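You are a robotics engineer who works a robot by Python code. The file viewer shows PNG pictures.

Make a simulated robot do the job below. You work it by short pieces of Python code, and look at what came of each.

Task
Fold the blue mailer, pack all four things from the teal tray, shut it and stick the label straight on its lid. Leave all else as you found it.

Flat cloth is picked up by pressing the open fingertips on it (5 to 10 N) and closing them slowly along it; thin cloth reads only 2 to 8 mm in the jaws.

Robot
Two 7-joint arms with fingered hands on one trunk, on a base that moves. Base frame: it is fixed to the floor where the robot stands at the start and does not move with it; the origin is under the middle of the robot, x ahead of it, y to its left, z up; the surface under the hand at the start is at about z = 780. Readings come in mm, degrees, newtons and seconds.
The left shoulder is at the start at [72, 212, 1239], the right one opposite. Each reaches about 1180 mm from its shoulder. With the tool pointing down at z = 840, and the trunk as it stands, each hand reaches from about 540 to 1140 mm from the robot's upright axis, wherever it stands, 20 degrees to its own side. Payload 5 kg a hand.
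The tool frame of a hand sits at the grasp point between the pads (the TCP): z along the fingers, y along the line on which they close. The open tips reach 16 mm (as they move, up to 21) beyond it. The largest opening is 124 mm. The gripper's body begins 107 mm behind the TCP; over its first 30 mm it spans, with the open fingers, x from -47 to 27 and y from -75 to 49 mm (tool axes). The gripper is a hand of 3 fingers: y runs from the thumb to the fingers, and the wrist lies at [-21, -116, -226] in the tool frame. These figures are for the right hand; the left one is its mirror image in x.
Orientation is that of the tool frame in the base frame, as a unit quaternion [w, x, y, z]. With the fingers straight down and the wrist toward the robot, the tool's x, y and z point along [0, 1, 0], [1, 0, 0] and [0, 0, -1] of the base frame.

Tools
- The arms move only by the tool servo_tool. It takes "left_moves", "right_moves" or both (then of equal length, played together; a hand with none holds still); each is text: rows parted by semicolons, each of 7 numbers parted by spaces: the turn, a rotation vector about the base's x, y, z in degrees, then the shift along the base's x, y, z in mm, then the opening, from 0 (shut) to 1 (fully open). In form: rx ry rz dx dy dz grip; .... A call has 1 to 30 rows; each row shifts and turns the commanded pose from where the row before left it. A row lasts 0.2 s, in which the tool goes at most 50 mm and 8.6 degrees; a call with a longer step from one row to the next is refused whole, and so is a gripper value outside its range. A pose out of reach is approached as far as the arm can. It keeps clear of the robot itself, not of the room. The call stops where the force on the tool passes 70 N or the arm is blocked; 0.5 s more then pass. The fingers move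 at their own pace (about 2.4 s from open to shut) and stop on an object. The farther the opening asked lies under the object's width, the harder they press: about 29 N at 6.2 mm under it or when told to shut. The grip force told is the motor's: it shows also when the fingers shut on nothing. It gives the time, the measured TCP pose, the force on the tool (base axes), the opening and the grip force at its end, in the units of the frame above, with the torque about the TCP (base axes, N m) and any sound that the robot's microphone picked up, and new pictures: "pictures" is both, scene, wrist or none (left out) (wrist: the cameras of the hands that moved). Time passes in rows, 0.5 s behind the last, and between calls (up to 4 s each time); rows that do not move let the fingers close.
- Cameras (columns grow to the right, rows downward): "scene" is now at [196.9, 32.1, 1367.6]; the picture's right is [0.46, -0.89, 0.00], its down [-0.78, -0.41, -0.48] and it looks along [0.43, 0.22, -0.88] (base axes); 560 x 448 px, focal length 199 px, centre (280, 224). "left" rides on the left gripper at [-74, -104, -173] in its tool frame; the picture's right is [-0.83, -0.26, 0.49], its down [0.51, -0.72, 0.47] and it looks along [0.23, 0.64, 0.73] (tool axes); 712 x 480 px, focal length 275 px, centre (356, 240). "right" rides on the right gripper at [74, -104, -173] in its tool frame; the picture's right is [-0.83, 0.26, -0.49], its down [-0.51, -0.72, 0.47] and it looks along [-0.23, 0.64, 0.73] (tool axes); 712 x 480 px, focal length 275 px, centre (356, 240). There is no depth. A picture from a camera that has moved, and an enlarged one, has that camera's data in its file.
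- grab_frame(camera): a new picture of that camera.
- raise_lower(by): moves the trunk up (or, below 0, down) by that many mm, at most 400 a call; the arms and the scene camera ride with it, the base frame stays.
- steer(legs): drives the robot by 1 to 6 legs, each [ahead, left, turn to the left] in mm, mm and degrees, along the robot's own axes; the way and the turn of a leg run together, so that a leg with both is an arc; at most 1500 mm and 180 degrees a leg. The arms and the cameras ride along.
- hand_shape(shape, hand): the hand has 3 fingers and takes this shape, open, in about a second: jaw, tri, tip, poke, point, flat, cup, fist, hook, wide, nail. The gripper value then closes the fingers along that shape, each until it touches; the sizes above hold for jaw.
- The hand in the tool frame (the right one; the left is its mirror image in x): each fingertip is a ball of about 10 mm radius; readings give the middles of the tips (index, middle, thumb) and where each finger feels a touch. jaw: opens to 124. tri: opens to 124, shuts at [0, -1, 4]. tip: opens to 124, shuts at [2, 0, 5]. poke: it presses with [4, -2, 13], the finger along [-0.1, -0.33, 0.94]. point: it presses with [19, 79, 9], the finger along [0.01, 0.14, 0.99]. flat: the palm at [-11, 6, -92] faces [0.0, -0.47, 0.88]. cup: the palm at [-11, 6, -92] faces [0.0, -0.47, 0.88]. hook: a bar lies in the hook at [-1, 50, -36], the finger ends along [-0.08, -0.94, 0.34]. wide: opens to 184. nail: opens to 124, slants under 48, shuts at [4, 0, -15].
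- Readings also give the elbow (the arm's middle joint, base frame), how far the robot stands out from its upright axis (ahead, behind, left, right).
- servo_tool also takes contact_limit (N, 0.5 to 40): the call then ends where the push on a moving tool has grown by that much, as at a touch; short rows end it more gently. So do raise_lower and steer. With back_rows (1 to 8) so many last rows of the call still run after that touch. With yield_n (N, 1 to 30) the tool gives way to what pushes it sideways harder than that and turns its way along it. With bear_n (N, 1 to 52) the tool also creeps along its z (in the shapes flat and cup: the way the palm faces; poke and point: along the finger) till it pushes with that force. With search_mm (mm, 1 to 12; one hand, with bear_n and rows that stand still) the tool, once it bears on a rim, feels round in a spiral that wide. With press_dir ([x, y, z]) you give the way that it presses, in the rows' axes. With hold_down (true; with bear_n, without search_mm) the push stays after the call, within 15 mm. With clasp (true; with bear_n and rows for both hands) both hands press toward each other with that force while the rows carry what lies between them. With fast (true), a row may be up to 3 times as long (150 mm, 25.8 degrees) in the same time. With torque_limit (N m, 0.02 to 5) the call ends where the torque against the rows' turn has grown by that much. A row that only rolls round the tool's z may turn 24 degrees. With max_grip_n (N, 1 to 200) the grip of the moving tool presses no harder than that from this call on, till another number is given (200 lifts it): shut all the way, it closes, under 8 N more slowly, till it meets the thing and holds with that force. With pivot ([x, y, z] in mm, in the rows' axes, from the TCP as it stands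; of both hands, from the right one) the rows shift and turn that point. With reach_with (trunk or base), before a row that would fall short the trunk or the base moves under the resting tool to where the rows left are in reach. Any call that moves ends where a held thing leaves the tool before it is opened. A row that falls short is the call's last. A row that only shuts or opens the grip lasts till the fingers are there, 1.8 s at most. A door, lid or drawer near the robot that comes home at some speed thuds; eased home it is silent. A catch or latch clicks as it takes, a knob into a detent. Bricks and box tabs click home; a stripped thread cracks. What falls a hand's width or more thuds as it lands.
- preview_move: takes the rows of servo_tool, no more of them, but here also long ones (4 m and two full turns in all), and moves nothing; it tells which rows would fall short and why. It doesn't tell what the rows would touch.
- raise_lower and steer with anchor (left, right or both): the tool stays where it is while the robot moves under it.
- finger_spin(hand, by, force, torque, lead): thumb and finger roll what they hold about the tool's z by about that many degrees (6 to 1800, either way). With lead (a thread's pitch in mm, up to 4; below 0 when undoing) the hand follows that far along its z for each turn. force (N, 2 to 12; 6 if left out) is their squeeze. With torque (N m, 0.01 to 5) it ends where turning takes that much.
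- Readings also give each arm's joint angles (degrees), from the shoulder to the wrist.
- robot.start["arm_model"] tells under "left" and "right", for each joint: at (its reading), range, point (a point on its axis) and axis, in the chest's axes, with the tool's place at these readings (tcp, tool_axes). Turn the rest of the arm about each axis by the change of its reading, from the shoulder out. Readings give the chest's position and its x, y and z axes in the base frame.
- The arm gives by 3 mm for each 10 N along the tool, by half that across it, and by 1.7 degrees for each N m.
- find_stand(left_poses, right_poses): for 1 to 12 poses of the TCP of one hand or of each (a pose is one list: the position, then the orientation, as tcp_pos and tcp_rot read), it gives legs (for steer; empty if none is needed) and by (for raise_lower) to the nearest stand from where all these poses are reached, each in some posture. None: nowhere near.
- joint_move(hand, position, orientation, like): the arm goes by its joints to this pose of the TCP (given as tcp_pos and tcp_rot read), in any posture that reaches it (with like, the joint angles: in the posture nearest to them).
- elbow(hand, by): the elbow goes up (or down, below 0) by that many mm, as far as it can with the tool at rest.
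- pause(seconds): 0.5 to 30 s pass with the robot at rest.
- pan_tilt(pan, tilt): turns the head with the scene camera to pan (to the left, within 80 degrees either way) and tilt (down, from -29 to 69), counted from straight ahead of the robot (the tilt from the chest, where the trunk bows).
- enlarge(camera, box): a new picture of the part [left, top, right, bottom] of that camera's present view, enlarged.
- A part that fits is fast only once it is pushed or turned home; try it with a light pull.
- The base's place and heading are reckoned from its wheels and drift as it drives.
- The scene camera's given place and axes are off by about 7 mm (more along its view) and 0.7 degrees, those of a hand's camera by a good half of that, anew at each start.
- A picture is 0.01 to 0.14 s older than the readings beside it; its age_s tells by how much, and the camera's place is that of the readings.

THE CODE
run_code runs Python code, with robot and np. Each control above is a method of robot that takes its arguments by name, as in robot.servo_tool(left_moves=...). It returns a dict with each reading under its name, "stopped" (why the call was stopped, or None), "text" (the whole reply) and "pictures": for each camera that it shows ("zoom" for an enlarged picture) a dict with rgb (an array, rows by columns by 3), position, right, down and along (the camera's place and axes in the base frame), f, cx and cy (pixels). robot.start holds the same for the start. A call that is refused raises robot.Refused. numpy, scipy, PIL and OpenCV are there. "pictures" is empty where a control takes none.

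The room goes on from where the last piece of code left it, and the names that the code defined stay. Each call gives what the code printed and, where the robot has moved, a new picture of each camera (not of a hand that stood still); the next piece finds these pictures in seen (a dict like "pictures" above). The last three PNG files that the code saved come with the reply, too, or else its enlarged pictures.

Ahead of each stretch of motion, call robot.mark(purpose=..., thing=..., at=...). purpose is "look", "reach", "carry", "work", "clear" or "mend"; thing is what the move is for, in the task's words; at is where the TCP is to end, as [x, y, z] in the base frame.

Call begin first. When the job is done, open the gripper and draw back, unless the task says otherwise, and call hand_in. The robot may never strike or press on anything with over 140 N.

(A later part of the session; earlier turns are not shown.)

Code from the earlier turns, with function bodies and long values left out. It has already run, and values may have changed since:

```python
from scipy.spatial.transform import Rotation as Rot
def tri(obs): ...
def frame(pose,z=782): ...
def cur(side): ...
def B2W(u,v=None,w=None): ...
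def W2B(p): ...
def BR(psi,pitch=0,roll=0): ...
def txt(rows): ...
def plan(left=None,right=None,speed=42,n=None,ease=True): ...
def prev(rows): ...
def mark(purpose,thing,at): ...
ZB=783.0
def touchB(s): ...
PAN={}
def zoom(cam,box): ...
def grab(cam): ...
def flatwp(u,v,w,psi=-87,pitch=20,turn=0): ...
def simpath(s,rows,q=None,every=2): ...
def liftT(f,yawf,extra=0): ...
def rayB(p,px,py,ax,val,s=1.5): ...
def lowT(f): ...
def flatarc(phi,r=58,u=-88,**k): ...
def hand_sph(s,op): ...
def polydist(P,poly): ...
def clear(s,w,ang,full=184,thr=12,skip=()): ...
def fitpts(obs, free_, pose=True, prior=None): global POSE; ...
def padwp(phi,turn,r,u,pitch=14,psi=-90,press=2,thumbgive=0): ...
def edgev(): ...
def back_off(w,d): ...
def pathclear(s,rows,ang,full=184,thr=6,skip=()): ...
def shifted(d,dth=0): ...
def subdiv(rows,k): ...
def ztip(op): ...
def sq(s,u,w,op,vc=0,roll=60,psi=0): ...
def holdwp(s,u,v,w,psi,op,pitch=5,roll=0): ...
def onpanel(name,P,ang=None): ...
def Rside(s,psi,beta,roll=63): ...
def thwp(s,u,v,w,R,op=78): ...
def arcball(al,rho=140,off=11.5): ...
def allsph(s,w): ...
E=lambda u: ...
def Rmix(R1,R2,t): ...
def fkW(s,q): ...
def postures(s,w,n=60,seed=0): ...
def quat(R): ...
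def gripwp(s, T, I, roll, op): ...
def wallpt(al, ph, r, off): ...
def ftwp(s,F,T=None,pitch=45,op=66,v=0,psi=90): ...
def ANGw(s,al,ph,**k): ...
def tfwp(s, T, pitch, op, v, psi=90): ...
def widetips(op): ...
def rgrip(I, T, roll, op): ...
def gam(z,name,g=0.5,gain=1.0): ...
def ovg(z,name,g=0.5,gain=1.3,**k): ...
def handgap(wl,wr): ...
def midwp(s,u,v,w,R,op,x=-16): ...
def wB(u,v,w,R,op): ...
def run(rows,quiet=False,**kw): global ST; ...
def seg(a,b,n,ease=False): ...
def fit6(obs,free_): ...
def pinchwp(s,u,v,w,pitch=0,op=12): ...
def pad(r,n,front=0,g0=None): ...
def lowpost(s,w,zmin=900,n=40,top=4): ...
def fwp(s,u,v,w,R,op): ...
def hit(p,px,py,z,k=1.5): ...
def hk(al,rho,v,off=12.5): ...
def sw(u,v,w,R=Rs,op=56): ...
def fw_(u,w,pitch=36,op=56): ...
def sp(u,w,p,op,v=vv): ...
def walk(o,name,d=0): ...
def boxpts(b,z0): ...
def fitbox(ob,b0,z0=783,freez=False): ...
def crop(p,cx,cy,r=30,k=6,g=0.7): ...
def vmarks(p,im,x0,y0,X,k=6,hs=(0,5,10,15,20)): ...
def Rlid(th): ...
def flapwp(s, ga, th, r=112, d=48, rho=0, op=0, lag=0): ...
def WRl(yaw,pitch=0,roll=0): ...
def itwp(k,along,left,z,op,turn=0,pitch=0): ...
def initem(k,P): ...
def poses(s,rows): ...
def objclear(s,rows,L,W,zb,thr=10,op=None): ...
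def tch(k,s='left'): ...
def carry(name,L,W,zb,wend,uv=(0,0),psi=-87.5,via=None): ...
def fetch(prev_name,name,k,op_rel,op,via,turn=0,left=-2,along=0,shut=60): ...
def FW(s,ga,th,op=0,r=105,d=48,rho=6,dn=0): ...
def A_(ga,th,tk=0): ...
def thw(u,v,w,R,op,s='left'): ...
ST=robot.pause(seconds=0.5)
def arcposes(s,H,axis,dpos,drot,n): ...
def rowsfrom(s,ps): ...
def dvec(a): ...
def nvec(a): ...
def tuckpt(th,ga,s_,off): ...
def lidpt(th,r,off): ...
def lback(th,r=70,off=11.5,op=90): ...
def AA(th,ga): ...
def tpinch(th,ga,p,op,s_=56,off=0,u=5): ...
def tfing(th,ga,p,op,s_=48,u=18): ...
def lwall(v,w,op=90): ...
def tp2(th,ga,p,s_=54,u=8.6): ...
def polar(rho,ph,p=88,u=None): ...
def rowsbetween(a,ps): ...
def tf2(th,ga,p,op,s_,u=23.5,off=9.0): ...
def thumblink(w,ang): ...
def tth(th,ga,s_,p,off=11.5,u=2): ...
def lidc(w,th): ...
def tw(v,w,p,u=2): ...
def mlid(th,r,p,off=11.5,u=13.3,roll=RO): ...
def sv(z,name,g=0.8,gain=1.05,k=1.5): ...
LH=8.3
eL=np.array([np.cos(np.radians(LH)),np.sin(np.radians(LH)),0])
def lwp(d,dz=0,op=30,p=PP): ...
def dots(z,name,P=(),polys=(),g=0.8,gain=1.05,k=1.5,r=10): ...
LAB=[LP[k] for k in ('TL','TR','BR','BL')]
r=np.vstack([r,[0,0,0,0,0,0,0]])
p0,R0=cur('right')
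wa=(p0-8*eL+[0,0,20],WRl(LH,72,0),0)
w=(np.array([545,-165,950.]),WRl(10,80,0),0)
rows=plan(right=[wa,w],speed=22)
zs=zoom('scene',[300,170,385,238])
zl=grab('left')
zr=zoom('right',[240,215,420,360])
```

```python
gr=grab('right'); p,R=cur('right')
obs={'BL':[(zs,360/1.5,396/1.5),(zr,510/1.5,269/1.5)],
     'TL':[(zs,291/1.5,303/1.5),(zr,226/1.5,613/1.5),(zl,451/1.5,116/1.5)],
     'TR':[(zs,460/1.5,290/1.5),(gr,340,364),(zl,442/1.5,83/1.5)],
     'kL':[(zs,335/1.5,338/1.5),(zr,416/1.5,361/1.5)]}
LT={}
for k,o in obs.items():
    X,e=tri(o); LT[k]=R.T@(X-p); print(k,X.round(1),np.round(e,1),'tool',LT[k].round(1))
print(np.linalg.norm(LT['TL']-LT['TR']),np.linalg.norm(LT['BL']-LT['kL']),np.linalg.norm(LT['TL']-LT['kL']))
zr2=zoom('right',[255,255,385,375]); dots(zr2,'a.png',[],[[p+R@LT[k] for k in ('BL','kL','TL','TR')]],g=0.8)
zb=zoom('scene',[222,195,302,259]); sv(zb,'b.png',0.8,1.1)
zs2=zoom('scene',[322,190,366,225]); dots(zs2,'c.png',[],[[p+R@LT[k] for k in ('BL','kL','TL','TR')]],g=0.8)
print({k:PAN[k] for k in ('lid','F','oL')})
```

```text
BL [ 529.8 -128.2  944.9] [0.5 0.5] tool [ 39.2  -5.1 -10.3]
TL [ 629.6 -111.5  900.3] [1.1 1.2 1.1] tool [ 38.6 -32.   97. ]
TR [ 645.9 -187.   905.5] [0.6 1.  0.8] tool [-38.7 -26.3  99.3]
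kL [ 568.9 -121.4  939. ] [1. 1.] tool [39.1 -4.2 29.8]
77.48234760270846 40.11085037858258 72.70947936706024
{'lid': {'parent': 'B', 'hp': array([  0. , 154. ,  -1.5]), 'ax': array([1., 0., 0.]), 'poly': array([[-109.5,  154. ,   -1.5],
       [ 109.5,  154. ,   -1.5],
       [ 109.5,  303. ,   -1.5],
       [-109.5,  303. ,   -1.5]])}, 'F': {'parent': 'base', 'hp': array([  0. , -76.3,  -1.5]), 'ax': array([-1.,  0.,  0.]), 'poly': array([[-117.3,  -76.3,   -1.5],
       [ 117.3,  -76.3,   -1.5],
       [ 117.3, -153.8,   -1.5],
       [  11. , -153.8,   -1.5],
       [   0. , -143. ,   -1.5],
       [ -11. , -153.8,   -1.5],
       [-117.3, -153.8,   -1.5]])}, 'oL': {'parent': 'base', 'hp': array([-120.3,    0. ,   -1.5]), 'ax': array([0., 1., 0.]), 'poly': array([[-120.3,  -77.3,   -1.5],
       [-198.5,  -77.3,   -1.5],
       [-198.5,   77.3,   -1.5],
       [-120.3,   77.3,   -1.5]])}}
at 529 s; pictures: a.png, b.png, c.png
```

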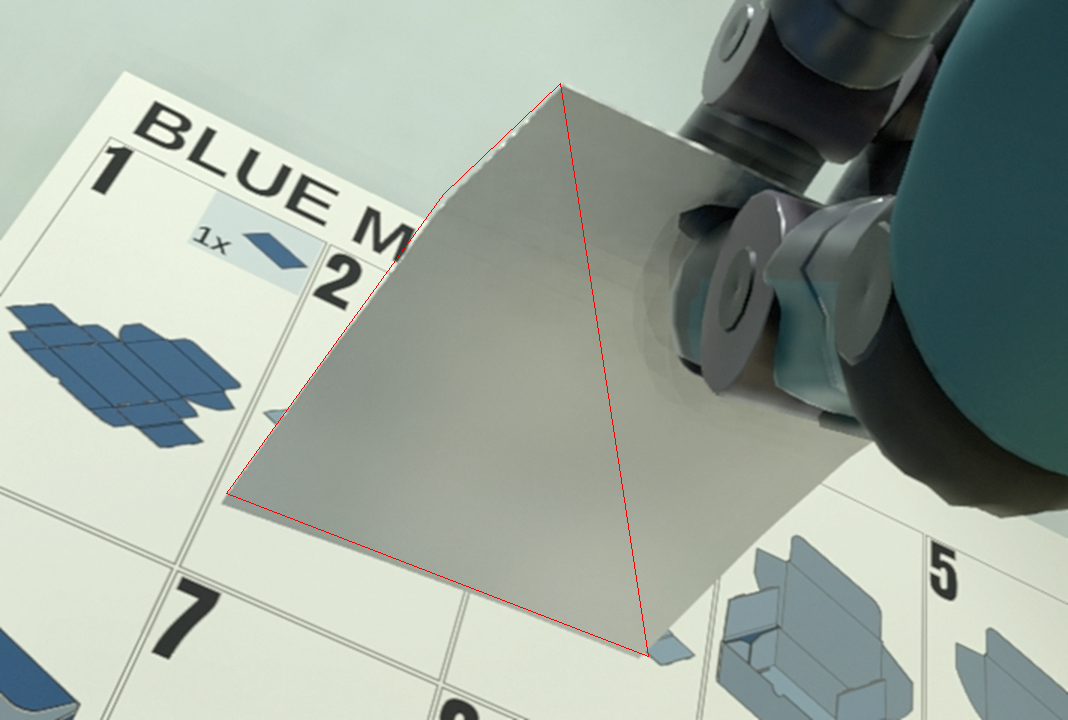

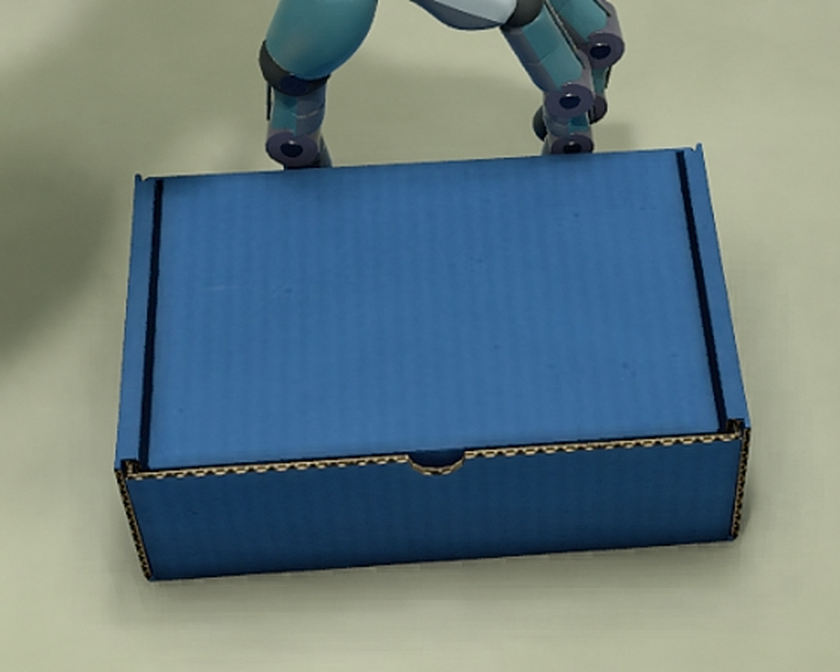

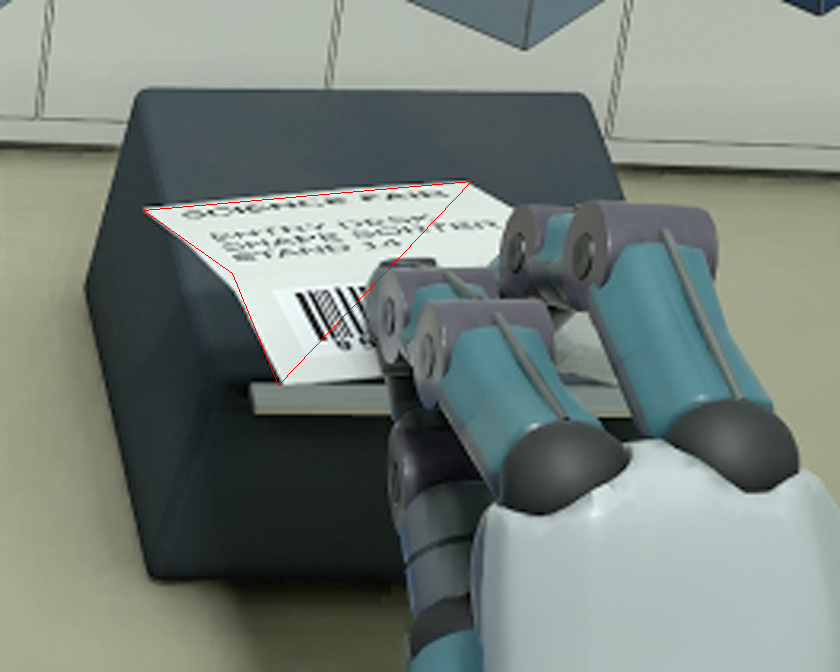

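```python
zl1=zoom('left',[460,70,540,124]); sv(zl1,'a.png',0.8,1.1)
zl2=zoom('left',[320,160,400,214]); sv(zl2,'b.png',0.8,1.1)
for nm,(a,b) in {'FR':((717,432),(746,152)),'BR':((678,152),(518,284))}.items():
    X,e=tri([(zb,a[0]/1.5,a[1]/1.5),(zl,b[0]/1.5,b[1]/1.5)]); print(nm,X.round(1),W2B(X).round(1),np.round(e,1))
for nm,a,w_ in (('FL',(149,467),74.5),('FR',(717,432),74.5),('BL',(163,179),77.7),('BR',(678,152),77.7)):
    X=hit(zb,a[0],a[1],ZB+w_); print(nm,X.round(1),W2B(X).round(1))
```

```text
FR [440.5  42.3 855.9] [110.4 -75.6  72.9] [0.5 0.5]
BR [584.   75.4 861.1] [112.9  71.6  78.1] [0.4 0.4]
FL [388.9 255.4 857.5] [-108.9  -74.2   74.5]
FR [438.7  42.5 857.5] [109.7 -77.3  74.5]
BL [534.4 290.9 860.7] [-108.2   75.6   77.7]
BR [584.9  75.4 860.7] [113.1  72.5  77.7]
at 529 s; pictures: a.png, b.png
```

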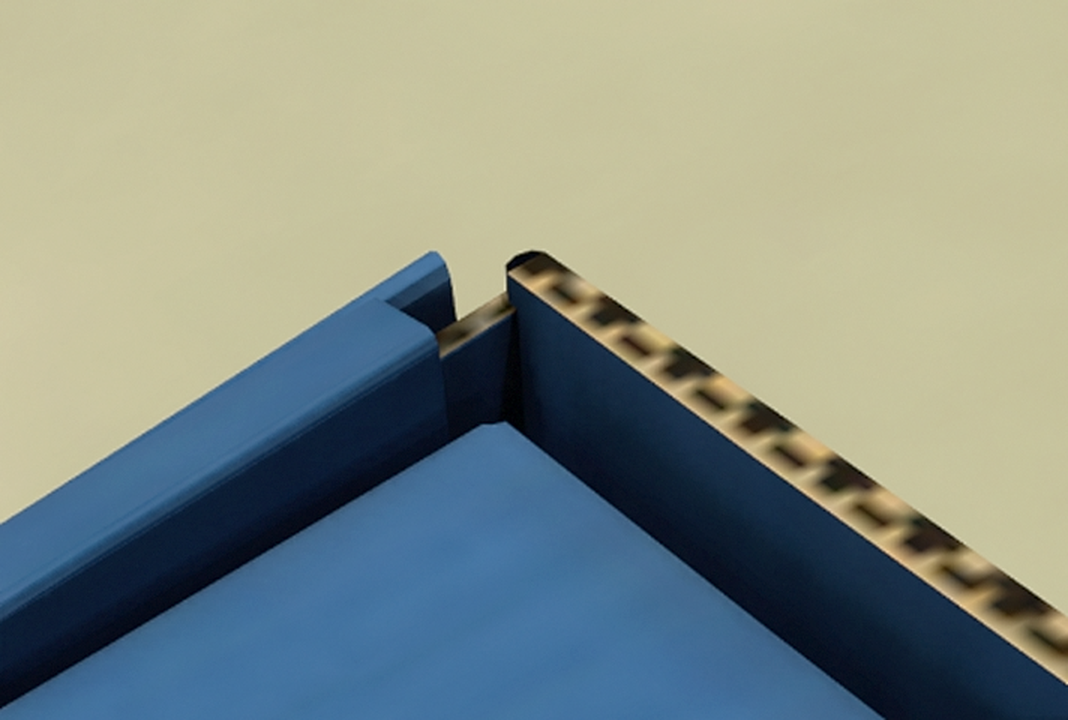

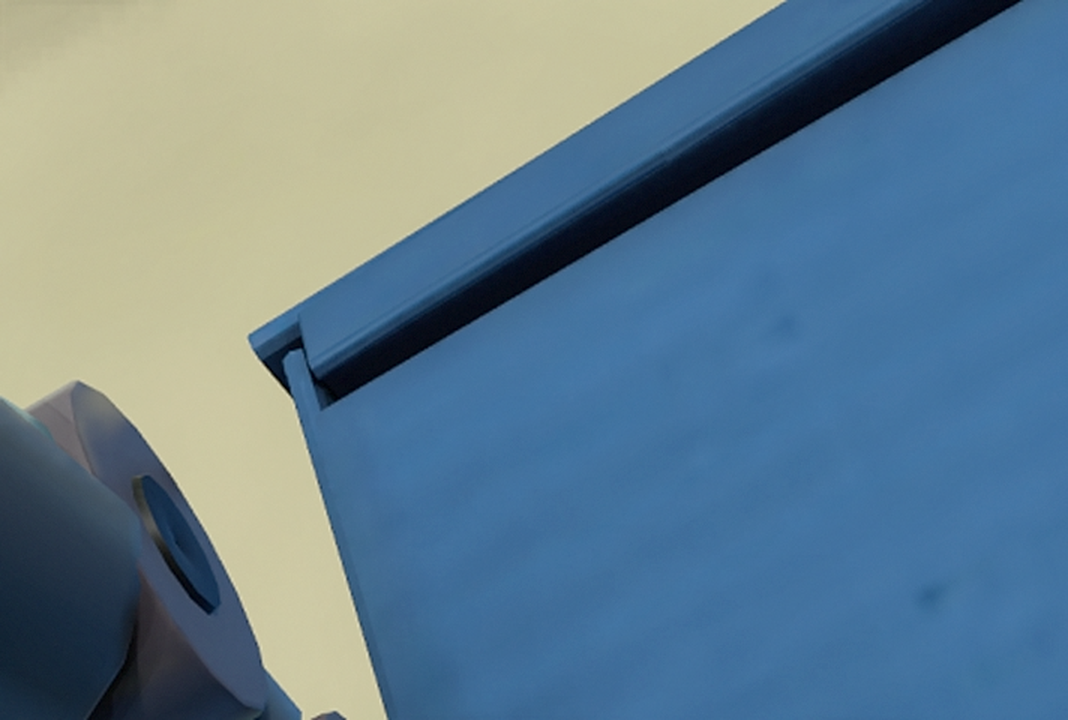

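```python
c=B2W(1.4,-1.3,0); POSE=np.array([c[0],c[1],13.23]); C,eu,ev=frame(POSE,ZB)
A90=AA(91.9,88)
def wl(v): return 77.9-(77-v)*np.tan(np.radians(1.9))
UL,VF=19.5,56.5
Ht=np.array([0.7,-1.5,28.5]); Q=Rot.from_euler('z',-4.2,degrees=True).as_matrix()@Rot.from_euler('y',1.3,degrees=True).as_matrix()
def labwp(al,be,dw=0,op=0,du=0,dv=0,yaw=0):
    R=BR(yaw,90-al,0)@Q.T
    H=B2W(UL+du,VF+dv-76*np.cos(np.radians(be)),wl(VF)+dw+76*np.sin(np.radians(be)))
    return (H-R@Ht,R,op/184)
def lpress(u,v,dw,op=30,psi=-90): 
    return (B2W(u,v,wl(v)+dw+16.5),BR(psi,0,0),op/184)
hov=labwp(20,39.5,10)
p0,R0=cur('right')
mid=(np.array([490,0,958.]),WRl(12,74,0),0)
pl,Rl=cur('left')
L1=(pl+4*ev+[0,0,40],Rl,80/184); L2=lpress(UL,78,32)
rows=plan(right=[mid,hov],left=[L1,L2],speed=32)
print(len(rows['right']), W2B(hov[0]).round(1))
pathclear('right',rows['right'],A90,thr=12); print('left'); pathclear('left',rows['left'],A90,thr=3)
prev(rows); simpath('right',rows['right'],every=3); simpath('left',rows['left'],every=4)
for al,be in [(20,39.5),(30,30),(40,20),(50,10),(57,3),(61,-1.9)]:
    w=labwp(al,be); print(al,be,W2B(w[0]).round(1),clear('right',w,A90,thr=12)[:3],handgap(lpress(UL,32,0),w))
```

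```text
11 [ 19.7 -28.4 146.7]
left
11 rows: every row is in reach
left fingertips at the last pose, as now bent (base frame): [[571.0, 110.0, 904.0], [595.0, 117.0, 904.0], [554.0, 220.0, 905.0]]
right fingertips at the last pose, as now bent (base frame): [[467.0, 149.0, 933.0], [471.0, 125.0, 934.0], [462.0, 140.0, 919.0]]
0 [9, -2, 10, 100, -28, 24, 30] 0.0 elb [-137, -197, 870] wr [306, -210, 876]
3 [6, -7, 3, 106, -31, 17, 27] 0.0 elb [-170, -155, 874] wr [271, -123, 897]
6 [4, -14, -3, 107, -33, 14, 20] 0.0 elb [-196, -93, 888] wr [242, -32, 906]
9 [2, -23, -6, 102, -26, 15, 6] 0.1 elb [-212, -25, 912] wr [223, 60, 898]
10 [2, -23, -8, 101, -18, 15, -2] 0.1 elb [-212, -24, 913] wr [219, 75, 897]
0 [80, 29, -81, 65, 104, -55, -58] 0.1 elb [172, 471, 1182] wr [569, 299, 1086]
4 [82, 30, -81, 68, 104, -57, -56] 0.0 elb [173, 479, 1198] wr [568, 294, 1121]
8 [83, 31, -82, 71, 104, -58, -56] 0.0 elb [172, 483, 1203] wr [563, 285, 1132]
10 [83, 31, -82, 71, 104, -58, -56] 0.0 elb [172, 484, 1204] wr [561, 282, 1135]
20 39.5 [ 19.7 -28.4 136.7] [] (30.7, 'palm', 'Mdip')
30 30 [ 19.7 -33.3 130.7] [] (35.0, 'palm', 'Mdip')
40 20 [ 19.7 -35.8 122.6] [] (33.4, 'Ipip', 'Mdip')
50 10 [ 19.7 -35.6 113.2] [] (28.4, 'Ipip', 'Mdip')
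57 3 [ 19.7 -33.7 105.9] [(10, 'Tip', 'lid')] (26.0, 'Ipip', 'Mdip')
61 -1.9 [ 19.7 -32.  100.3] [(6, 'Tip', 'lid'), (8, 'Ttip', 'lid'), (9, 'Tip', 'tuck')] (21.5, 'Idip', 'Mdip')
at 529 s; pictures: scene
```

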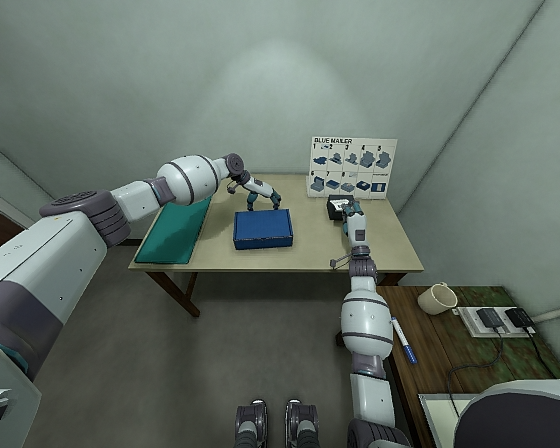

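```python
mark('carry','label to the lid of the blue mailer',hov[0])
run(rows)
print(ST['right_touch'])
def target():
    return [B2W(UL+a,v,wl(v)) for a,v in ((-38,VF),(38,VF),(38,VF-114),(-38,VF-114))]
zs=zoom('scene',[230,185,305,245]); dots(zs,'a.png',[],[target()],g=0.8)
zl=grab('left'); dots(zl,'b.png',[],[target()])
zr=zoom('right',[200,230,440,420]); dots(zr,'c.png',[],[target()],g=0.7)
```

```text
t 533.7 stopped: None
  left [567.5 164.  908.9] box [ 20.5  78.6 125.9] F [0.5, 0.4, 0.0] T [0.02, 0.01, 0.0] open 31.5 9.2 q [82, 30, -81, 71, 104, -58, -56] elb [172, 483, 1201]
  right [462.7 141.5 931. ] box [ 18.4 -28.5 148. ] F [-0.3, -0.1, 0.5] T [0.01, 0.03, -0.02] open 0.0 11.7 q [16, 10, -40, 101, 81, 40, -77] elb [-75, -256, 877]
   | left_fingertips: [[-8.2, 20.5, 3.8], [16.6, 25.2, 3.6], [-0.8, -22.2, 2.3]]
   | right_fingertips: [[7.1, 5.5, 4.7], [-15.7, 7.2, 2.9], [-0.6, -10.4, 2.7]]
   | right_touch: [[8.1, -1.6, 3.6], [-12.4, 0.1, 4.2], [0.4, -1.1, 3.1]]
   | left joints allow a turn about the tool's z of: [120.0, -210.0]
   | right joints allow a turn about the tool's z of: [190.0, -100.0]
[[8.1, -1.6, 3.6], [-12.4, 0.1, 4.2], [0.4, -1.1, 3.1]]
at 534 s; pictures: scene, right, left, a.png, b.png, c.png
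```

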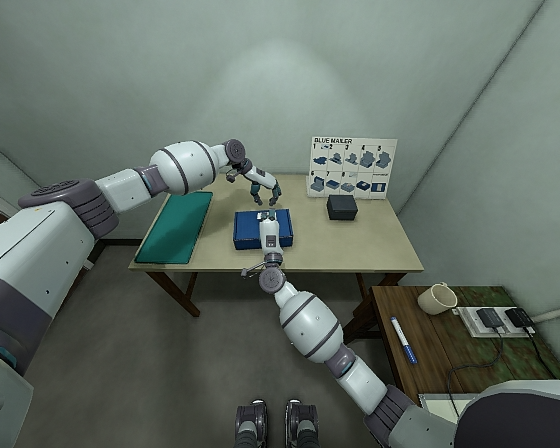

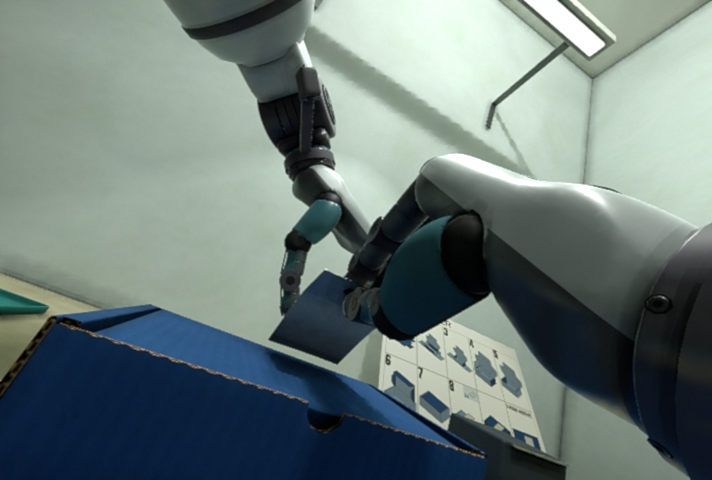

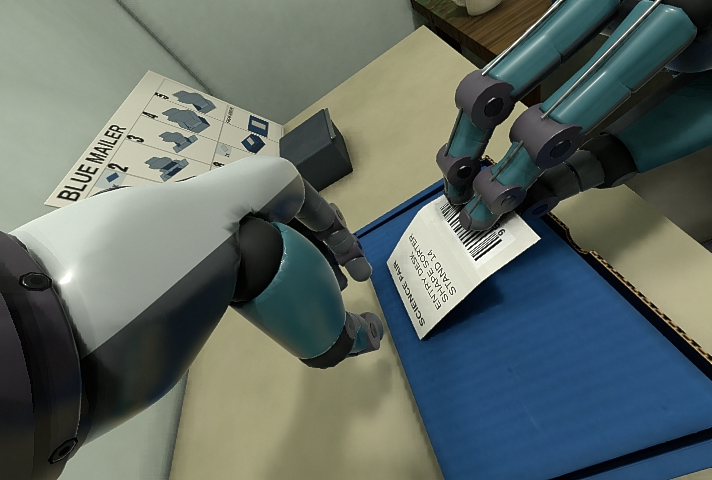

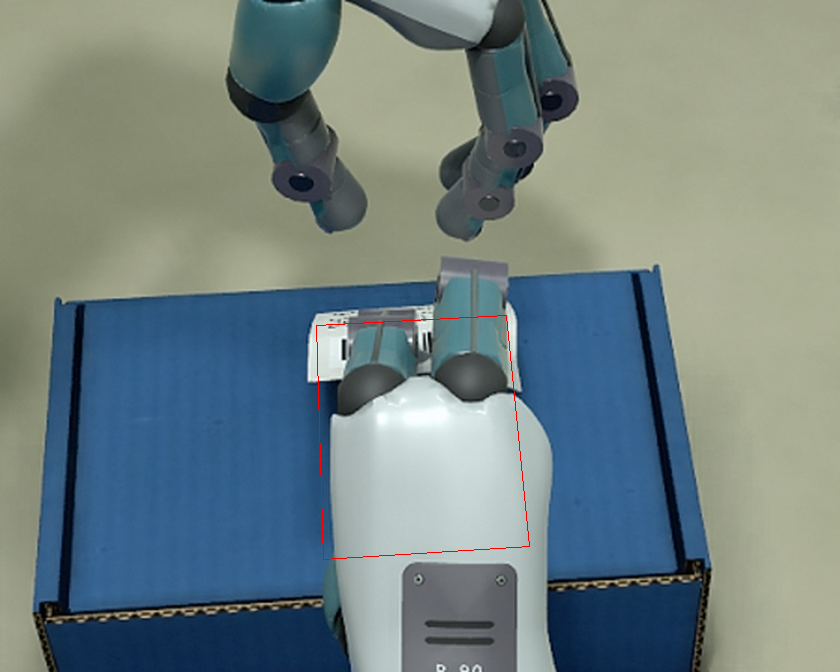

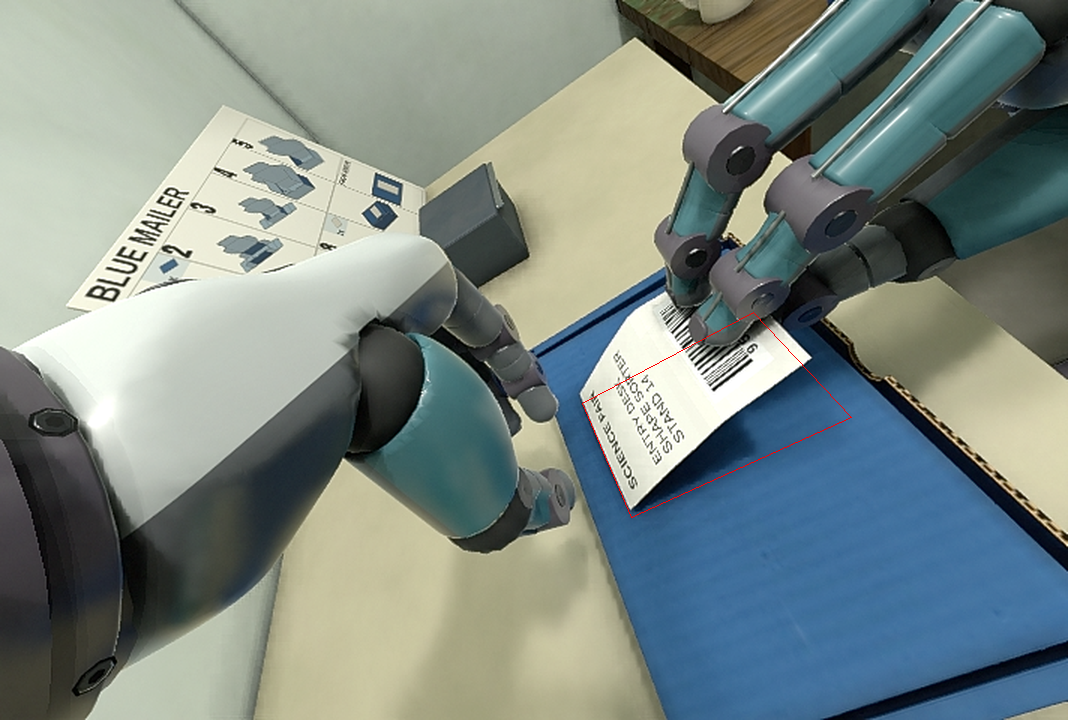

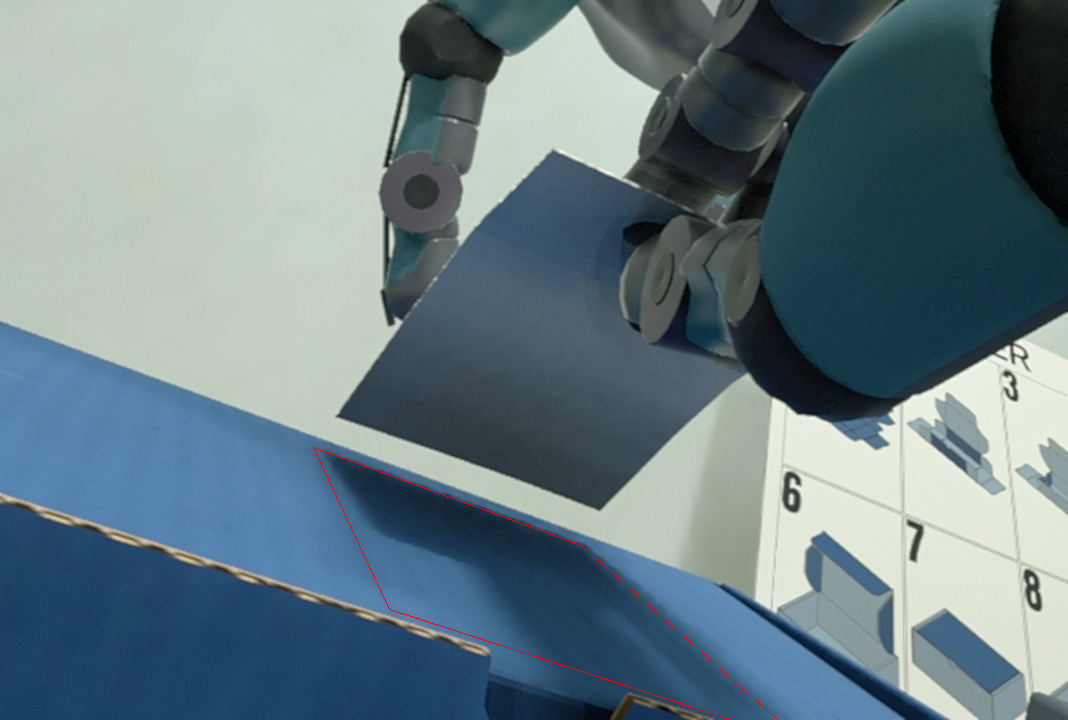

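```python
p,R=cur('right')
obs={'TL':[(zl,629/1.5,509/1.5),(zr,337/1.5,416/1.5)],
     'TR':[(zl,580/1.5,396/1.5),(zr,599/1.5,510/1.5)],
     'BL':[(zl,811/1.5,358/1.5),(zr,555/1.5,149/1.5),(zs,306/1.5,381/1.5)]}
for k,o in obs.items():
    X,e=tri(o); print(k,W2B(X).round(1),np.round(e,1),'tool',(R.T@(X-p)).round(1))
zl3=zoom('left',[360,170,560,350]); dots(zl3,'a.png',[],[target()],g=0.9,gain=1.0)
print([ (j['range']) for j in robot.start['arm_model']['right']['joints']] if 'joints' in robot.start['arm_model']['right'] else robot.start['arm_model']['right'])
ws=[labwp(al,be,dw) for al,be,dw in [(20,39.5,4),(22,38,0),(26,34,0),(30,30,0),(35,25,0),(40,20,0),(45,15,0),(50,10,0),(54,6,0),(58,2,0),(60,-1,0)]]
r=rowsbetween((p,R),ws); print(r.round(1))
pv=robot.preview_move(right_moves=txt(r)); print(pv['text'])
simpath('right',r,every=2)
```

```text
TL [-16.9  54.1  85.9] [0.1 0.1] tool [ 35.2 -33.   98. ]
TR [57.4 54.3 86.8] [0.4 0.4] tool [-38.8 -26.6  99.5]
BL [-18.6 -38.4 149.7] [0.2 0.5 0.6] tool [ 36.6  -4.5 -10.7]
{'at': [51.52, 13.46, -15.0, 119.29, 9.62, -103.23, 20.04], 'range': [[-66.0, 170.0], [-23.0, 147.0], [-147.0, 147.0], [2.0, 144.0], [-164.0, 164.0], [-115.0, 115.0], [-172.0, 172.0]], 'point': [[20.0, -128.0, 0.0], [20.0, -211.7, 0.0], [129.3, -245.1, -86.9], [407.5, -314.0, -263.7], [470.0, -269.8, -139.6], [527.9, -169.7, 137.5], [577.4, -169.7, 113.5]], 'axis': [[0.0, -1.0, 0.0], [-0.6222, 0.0, -0.7828], [0.7613, -0.2327, -0.6052], [-0.0149, -0.9394, 0.3425], [0.1929, 0.3334, 0.9229], [0.1493, -0.9395, 0.3082], [0.8999, -0.0001, -0.4361]], 'slides': [False, False, False, False, False, False, False], 'tcp': [733.8, -148.3, -10.3], 'tool_axes': [[0.0002, 1.0, 0.0001], [0.8899, -0.0002, 0.4563], [0.4563, 0.0, -0.8899]]}
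[[-0.1  0.1  0.   0.4 -1.2 -7.3  0. ]
 [-0.5  1.9  0.  -0.8 -0.2 -4.6  0. ]
 [-0.9  3.9 -0.  -2.2 -0.5 -2.5  0. ]
 [-0.9  3.9  0.  -1.7 -0.4 -2.8  0. ]
 [-1.1  4.9  0.  -1.6 -0.4 -3.9  0. ]
 [-1.1  4.9 -0.  -0.9 -0.2 -4.2  0. ]
 [-1.1  4.9 -0.  -0.2 -0.1 -4.6  0. ]
 [-1.1  4.9 -0.   0.5  0.1 -4.9  0. ]
 [-0.9  3.9  0.   0.9  0.2 -4.1  0. ]
 [-0.9  3.9  0.   1.3  0.3 -4.3  0. ]
 [-0.5  1.9 -0.   0.8  0.2 -3.5  0. ]]
every row is in reach
right fingertips at the last pose, as now bent (base frame): [[464.0, 147.0, 881.0], [469.0, 123.0, 883.0], [452.0, 137.0, 875.0]]
0 [16, 10, -40, 101, 81, 40, -76] 0.0 elb [-73, -258, 877] wr [219, 75, 891]
2 [14, 8, -36, 103, 91, 36, -88] 0.0 elb [-94, -242, 873] wr [214, 74, 910]
4 [12, 5, -33, 107, 111, 35, -109] 0.0 elb [-110, -221, 871] wr [213, 74, 943]
6 [15, 6, -35, 110, 130, 44, -125] 0.0 elb [-85, -227, 873] wr [221, 75, 978]
8 [19, 7, -36, 111, 142, 54, -132] 0.0 elb [-50, -233, 879] wr [237, 79, 1006]
10 [22, 7, -37, 111, 149, 60, -136] 0.0 elb [-28, -231, 883] wr [252, 83, 1021]
at 534 s; pictures: scene, a.png
```

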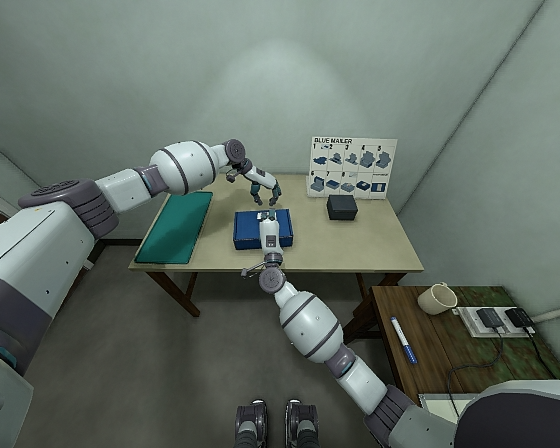

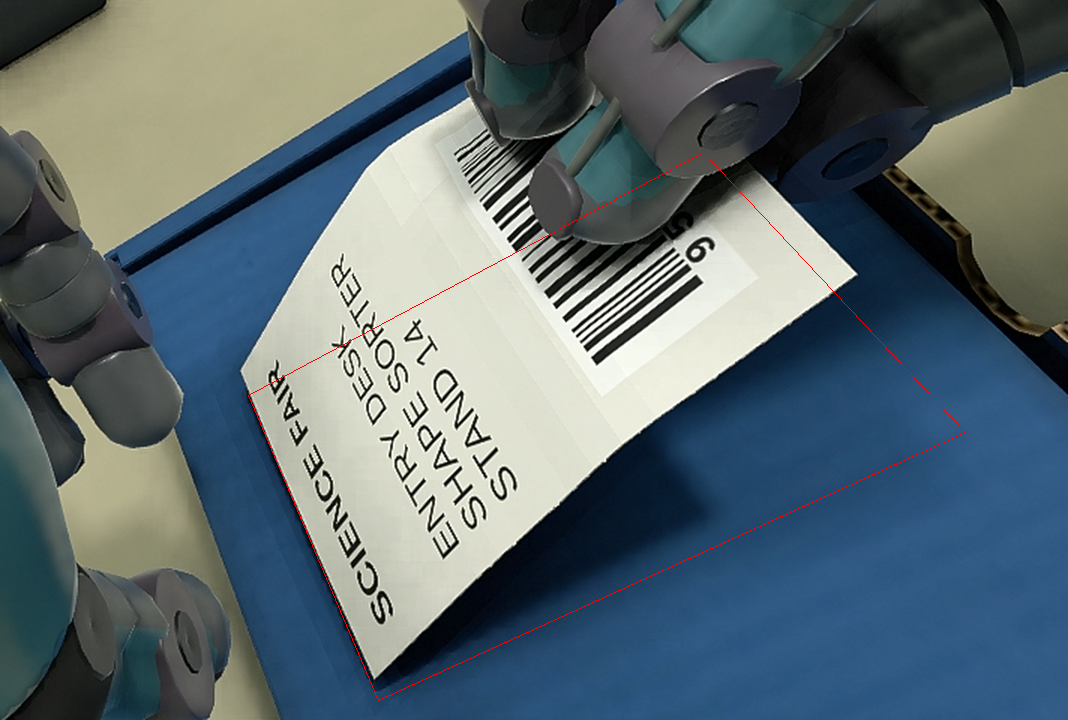

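```python
ws=[labwp(al,be,dw,dv=-0.5) for al,be,dw in [(20,41.5,3),(22,40,0),(26,35,0),(30,30,0),(35,25,0),(40,20,0),(45,15,0)]]
mark('carry','label: lay it on the lid',labwp(60,-1)[0])
run({'right':rowsbetween(cur('right'),ws)},contact_limit=5)
if not ST['stopped']: last=ws[-1]
print(ST['right_touch'])
zs=zoom('scene',[230,185,305,245]); dots(zs,'a.png',[],[target()],g=0.8)
zl3=zoom('left',[360,170,600,370]); dots(zl3,'b.png',[],[target()],g=0.9,gain=1.0)
zr=zoom('right',[200,200,440,390]); dots(zr,'c.png',[],[target()],g=0.7)
```

```text
t 535.8 stopped: None
  left [567.2 163.5 909.4] box [ 20.9  78.2 126.4] F [0.1, 0.3, -0.1] T [0.01, 0.04, 0.02] open 29.1 0.1 q [82, 30, -81, 71, 104, -58, -56] elb [172, 483, 1201]
  right [456.1 136.9 898.7] box [ 21.4 -36.  115.7] F [0.0, -0.1, 0.6] T [-0.02, -0.04, -0.04] open 0.0 12.3 q [19, 12, -41, 110, 130, 49, -118] elb [-45, -264, 885]
   | left_fingertips: [[-9.3, 24.1, 4.4], [15.7, 24.3, 5.3], [0.0, -25.9, 2.3]]
   | right_fingertips: [[7.1, 5.5, 4.7], [-15.7, 7.2, 2.9], [-0.6, -10.4, 2.7]]
   | right_touch: [[7.0, -2.3, 4.8], [-13.6, -0.2, 3.3], [0.4, -2.1, 2.8]]
   | right joints allow a turn about the tool's z of: [180.0, -50.0]
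[[7.0, -2.3, 4.8], [-13.6, -0.2, 3.3], [0.4, -2.1, 2.8]]
at 536 s; pictures: scene, right, a.png, b.png, c.png
```

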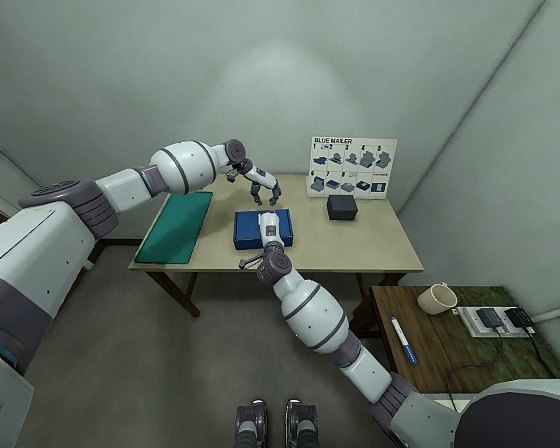

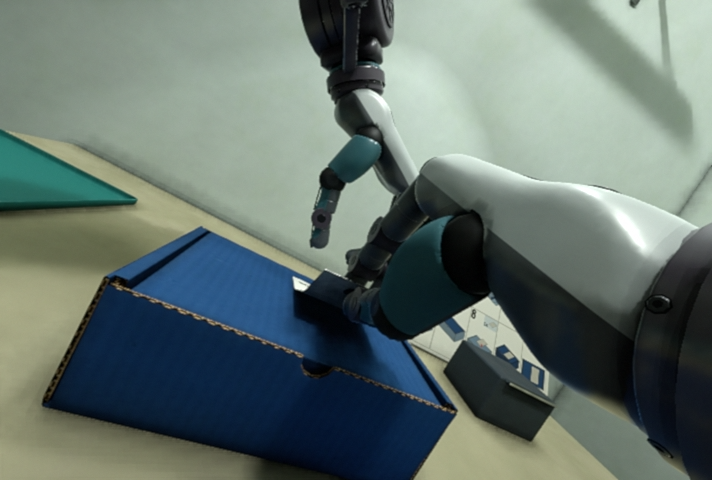

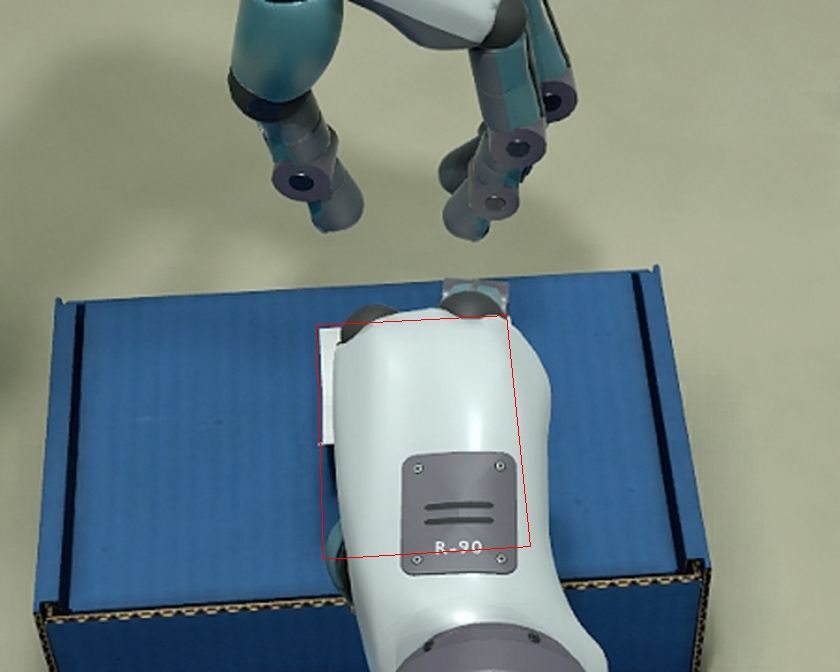

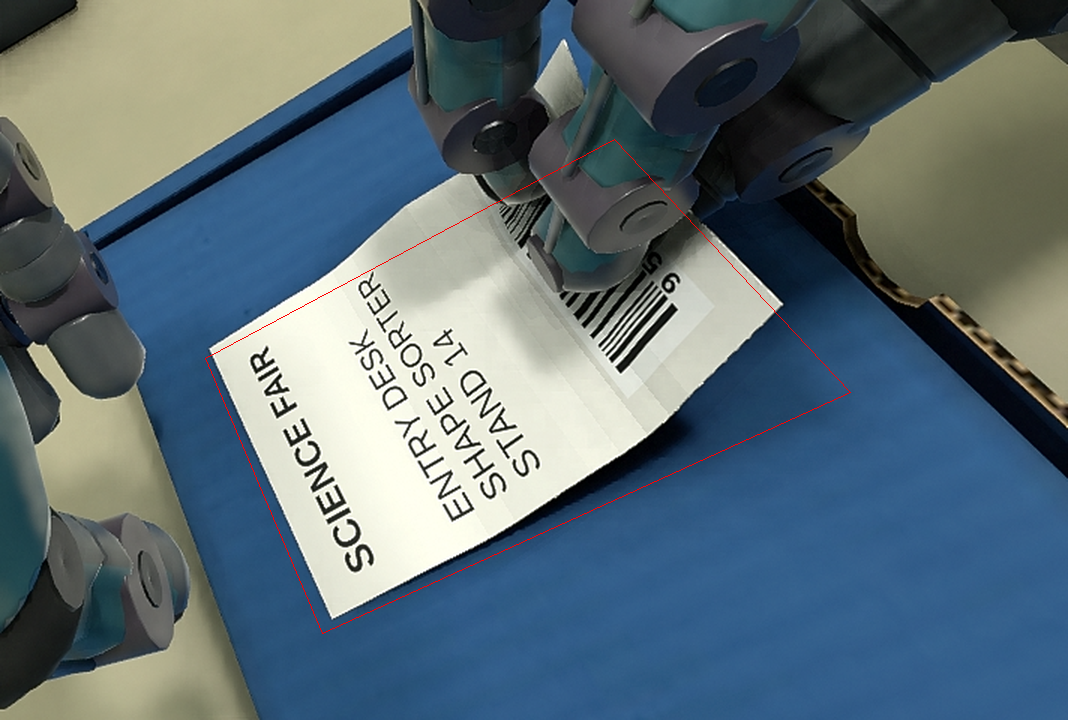

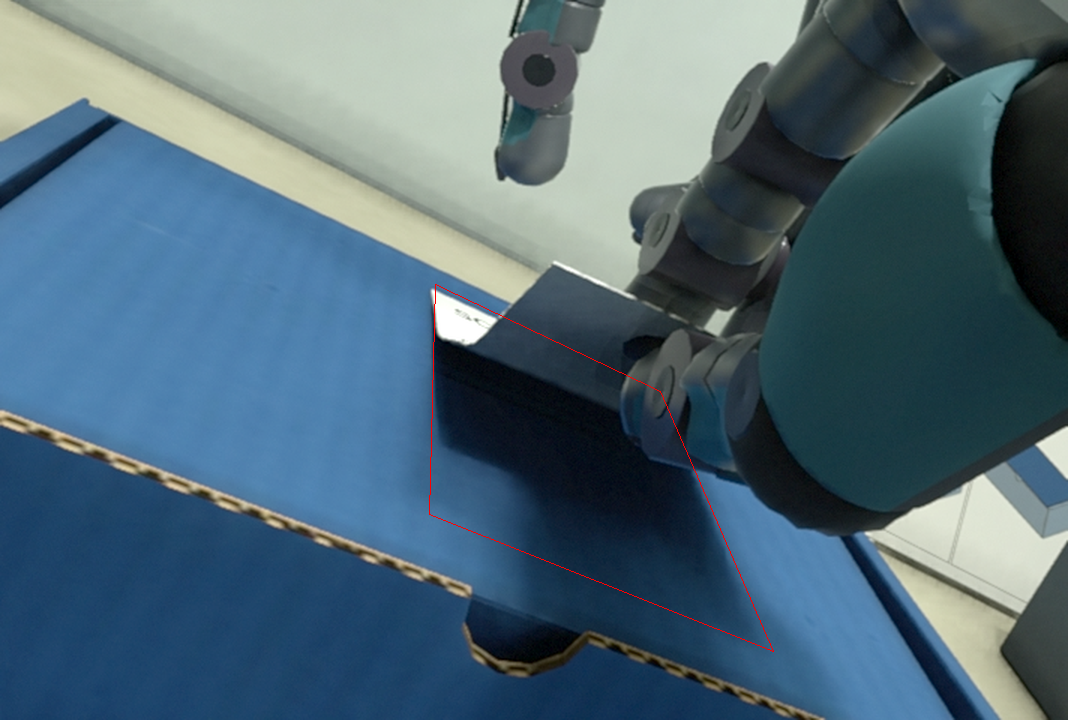

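```python
def onlid(z,px,py):
    w_=77
    for _ in range(3):
        X=W2B(hit(z,px,py,ZB+w_)); w_=wl(X[1])
    return X
TLp=onlid(zl3,331,618); TRp=onlid(zl3,209,347); print(TLp.round(1),TRp.round(1),'far edge angle',np.degrees(np.arctan2(*(TRp-TLp)[[1,0]])).round(2))
a=onlid(zl3,259,718); b=onlid(zl3,141,385); print('lid back edge',a.round(1),b.round(1),np.degrees(np.arctan2(*(b-a)[[1,0]])).round(2))
a=onlid(zl3,99,249); b=onlid(zl3,412,70); print('lid right edge',a.round(1),b.round(1),np.degrees(np.arctan2((a-b)[0],(a-b)[1])).round(2))
print('left edge at 1st hinge',onlid(zl3,500,534).round(1),'right',onlid(zl3,335,272).round(1))
print('scene TL',onlid(zs,320,329).round(1),'right cam TL',onlid(zr,431,289).round(1))
wL=lpress(21,33,0); print(handgap(wL,(*cur('right'),0)))
```

```text
[-16.4  53.4  77.1] [60.1 54.5 77.2] far edge angle 0.76
lid back edge [-28.9  76.4  77.9] [59.6 75.8 77.9] -0.39
lid right edge [110.   73.6  77.8] [109.7 -30.4  74.3] 0.13
left edge at 1st hinge [-15.2  13.3  75.8] right [62.1 16.  75.9]
scene TL [-17.2  54.8  77.2] right cam TL [-19.8  51.4  77. ]
(31.1, 'Ipip', 'Mdip')
at 536 s; pictures: none, as the robot has not moved
```

```python
w1=lpress(21.5,45,18); w2=lpress(21.5,34,6); w3=lpress(21.5,34,-6)
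mark('work','label: press it onto the lid',w3[0])
run(plan(left=[w1,w2],speed=20),quiet=True)
if not ST['stopped']:
    run({'left':rowsbetween(w2,[lpress(21.5,34,d) for d in (3,0,-2,-4,-6)])},contact_limit=8)
touchB('left'); print(ST['right_touch'])
zs=zoom('scene',[230,185,305,245]); dots(zs,'a.png',[],[target()],g=0.8)
zl=grab('left'); dots(zl,'b.png',[],[target()],g=0.9,gain=1.0)
zr=zoom('right',[200,200,440,390]); dots(zr,'c.png',[],[target()],g=0.7)
```

```text
t 538.8 stopped: stopped in row 5 (left hand): the force on the tool changed by as much as was asked; the commanded pose now lies on the row's line, as far along as the tool got
  left [525.  154.2 876.9] box [20.3 35.  93.9] F [-0.2, -0.5, 0.5] T [0.03, 0.04, -0.02] open 30.7 0.0 q [80, 33, -83, 78, 101, -54, -52] elb [153, 501, 1188]
  right [456.1 136.9 898.6] box [ 21.4 -36.  115.6] F [0.9, -0.1, -0.2] T [-0.03, -0.01, 0.0] open 0.0 12.0 q [19, 12, -41, 110, 130, 49, -118] elb [-49, -264, 886]
   | left_fingertips: [[-9.3, 24.1, 4.4], [15.9, 24.9, 4.4], [0.0, -25.9, 2.3]]
   | left_touch: [-, -, [-4.5, -29.7, 15.4]]
   | right_fingertips: [[7.1, 5.5, 4.7], [-15.7, 7.2, 2.9], [-1.1, -9.8, 3.2]]
   | right_touch: [[8.2, -2.4, 3.9], [-13.1, -0.5, 5.2], [0.3, -2.8, 2.8]]
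   | left joints allow a turn about the tool's z of: [130.0, -200.0]
   | stopped in row 5 (left hand): the force on the tool changed by as much as was asked; the commanded pose now lies on the row's line, as far along as the tool got
left touch [None, None, [-4.5, -29.7, 15.4]]
   -> [-9.4 30.8 78.5]
[[8.2, -2.4, 3.9], [-13.1, -0.5, 5.2], [0.3, -2.8, 2.8]]
at 539 s; pictures: scene, left, a.png, b.png, c.png
```

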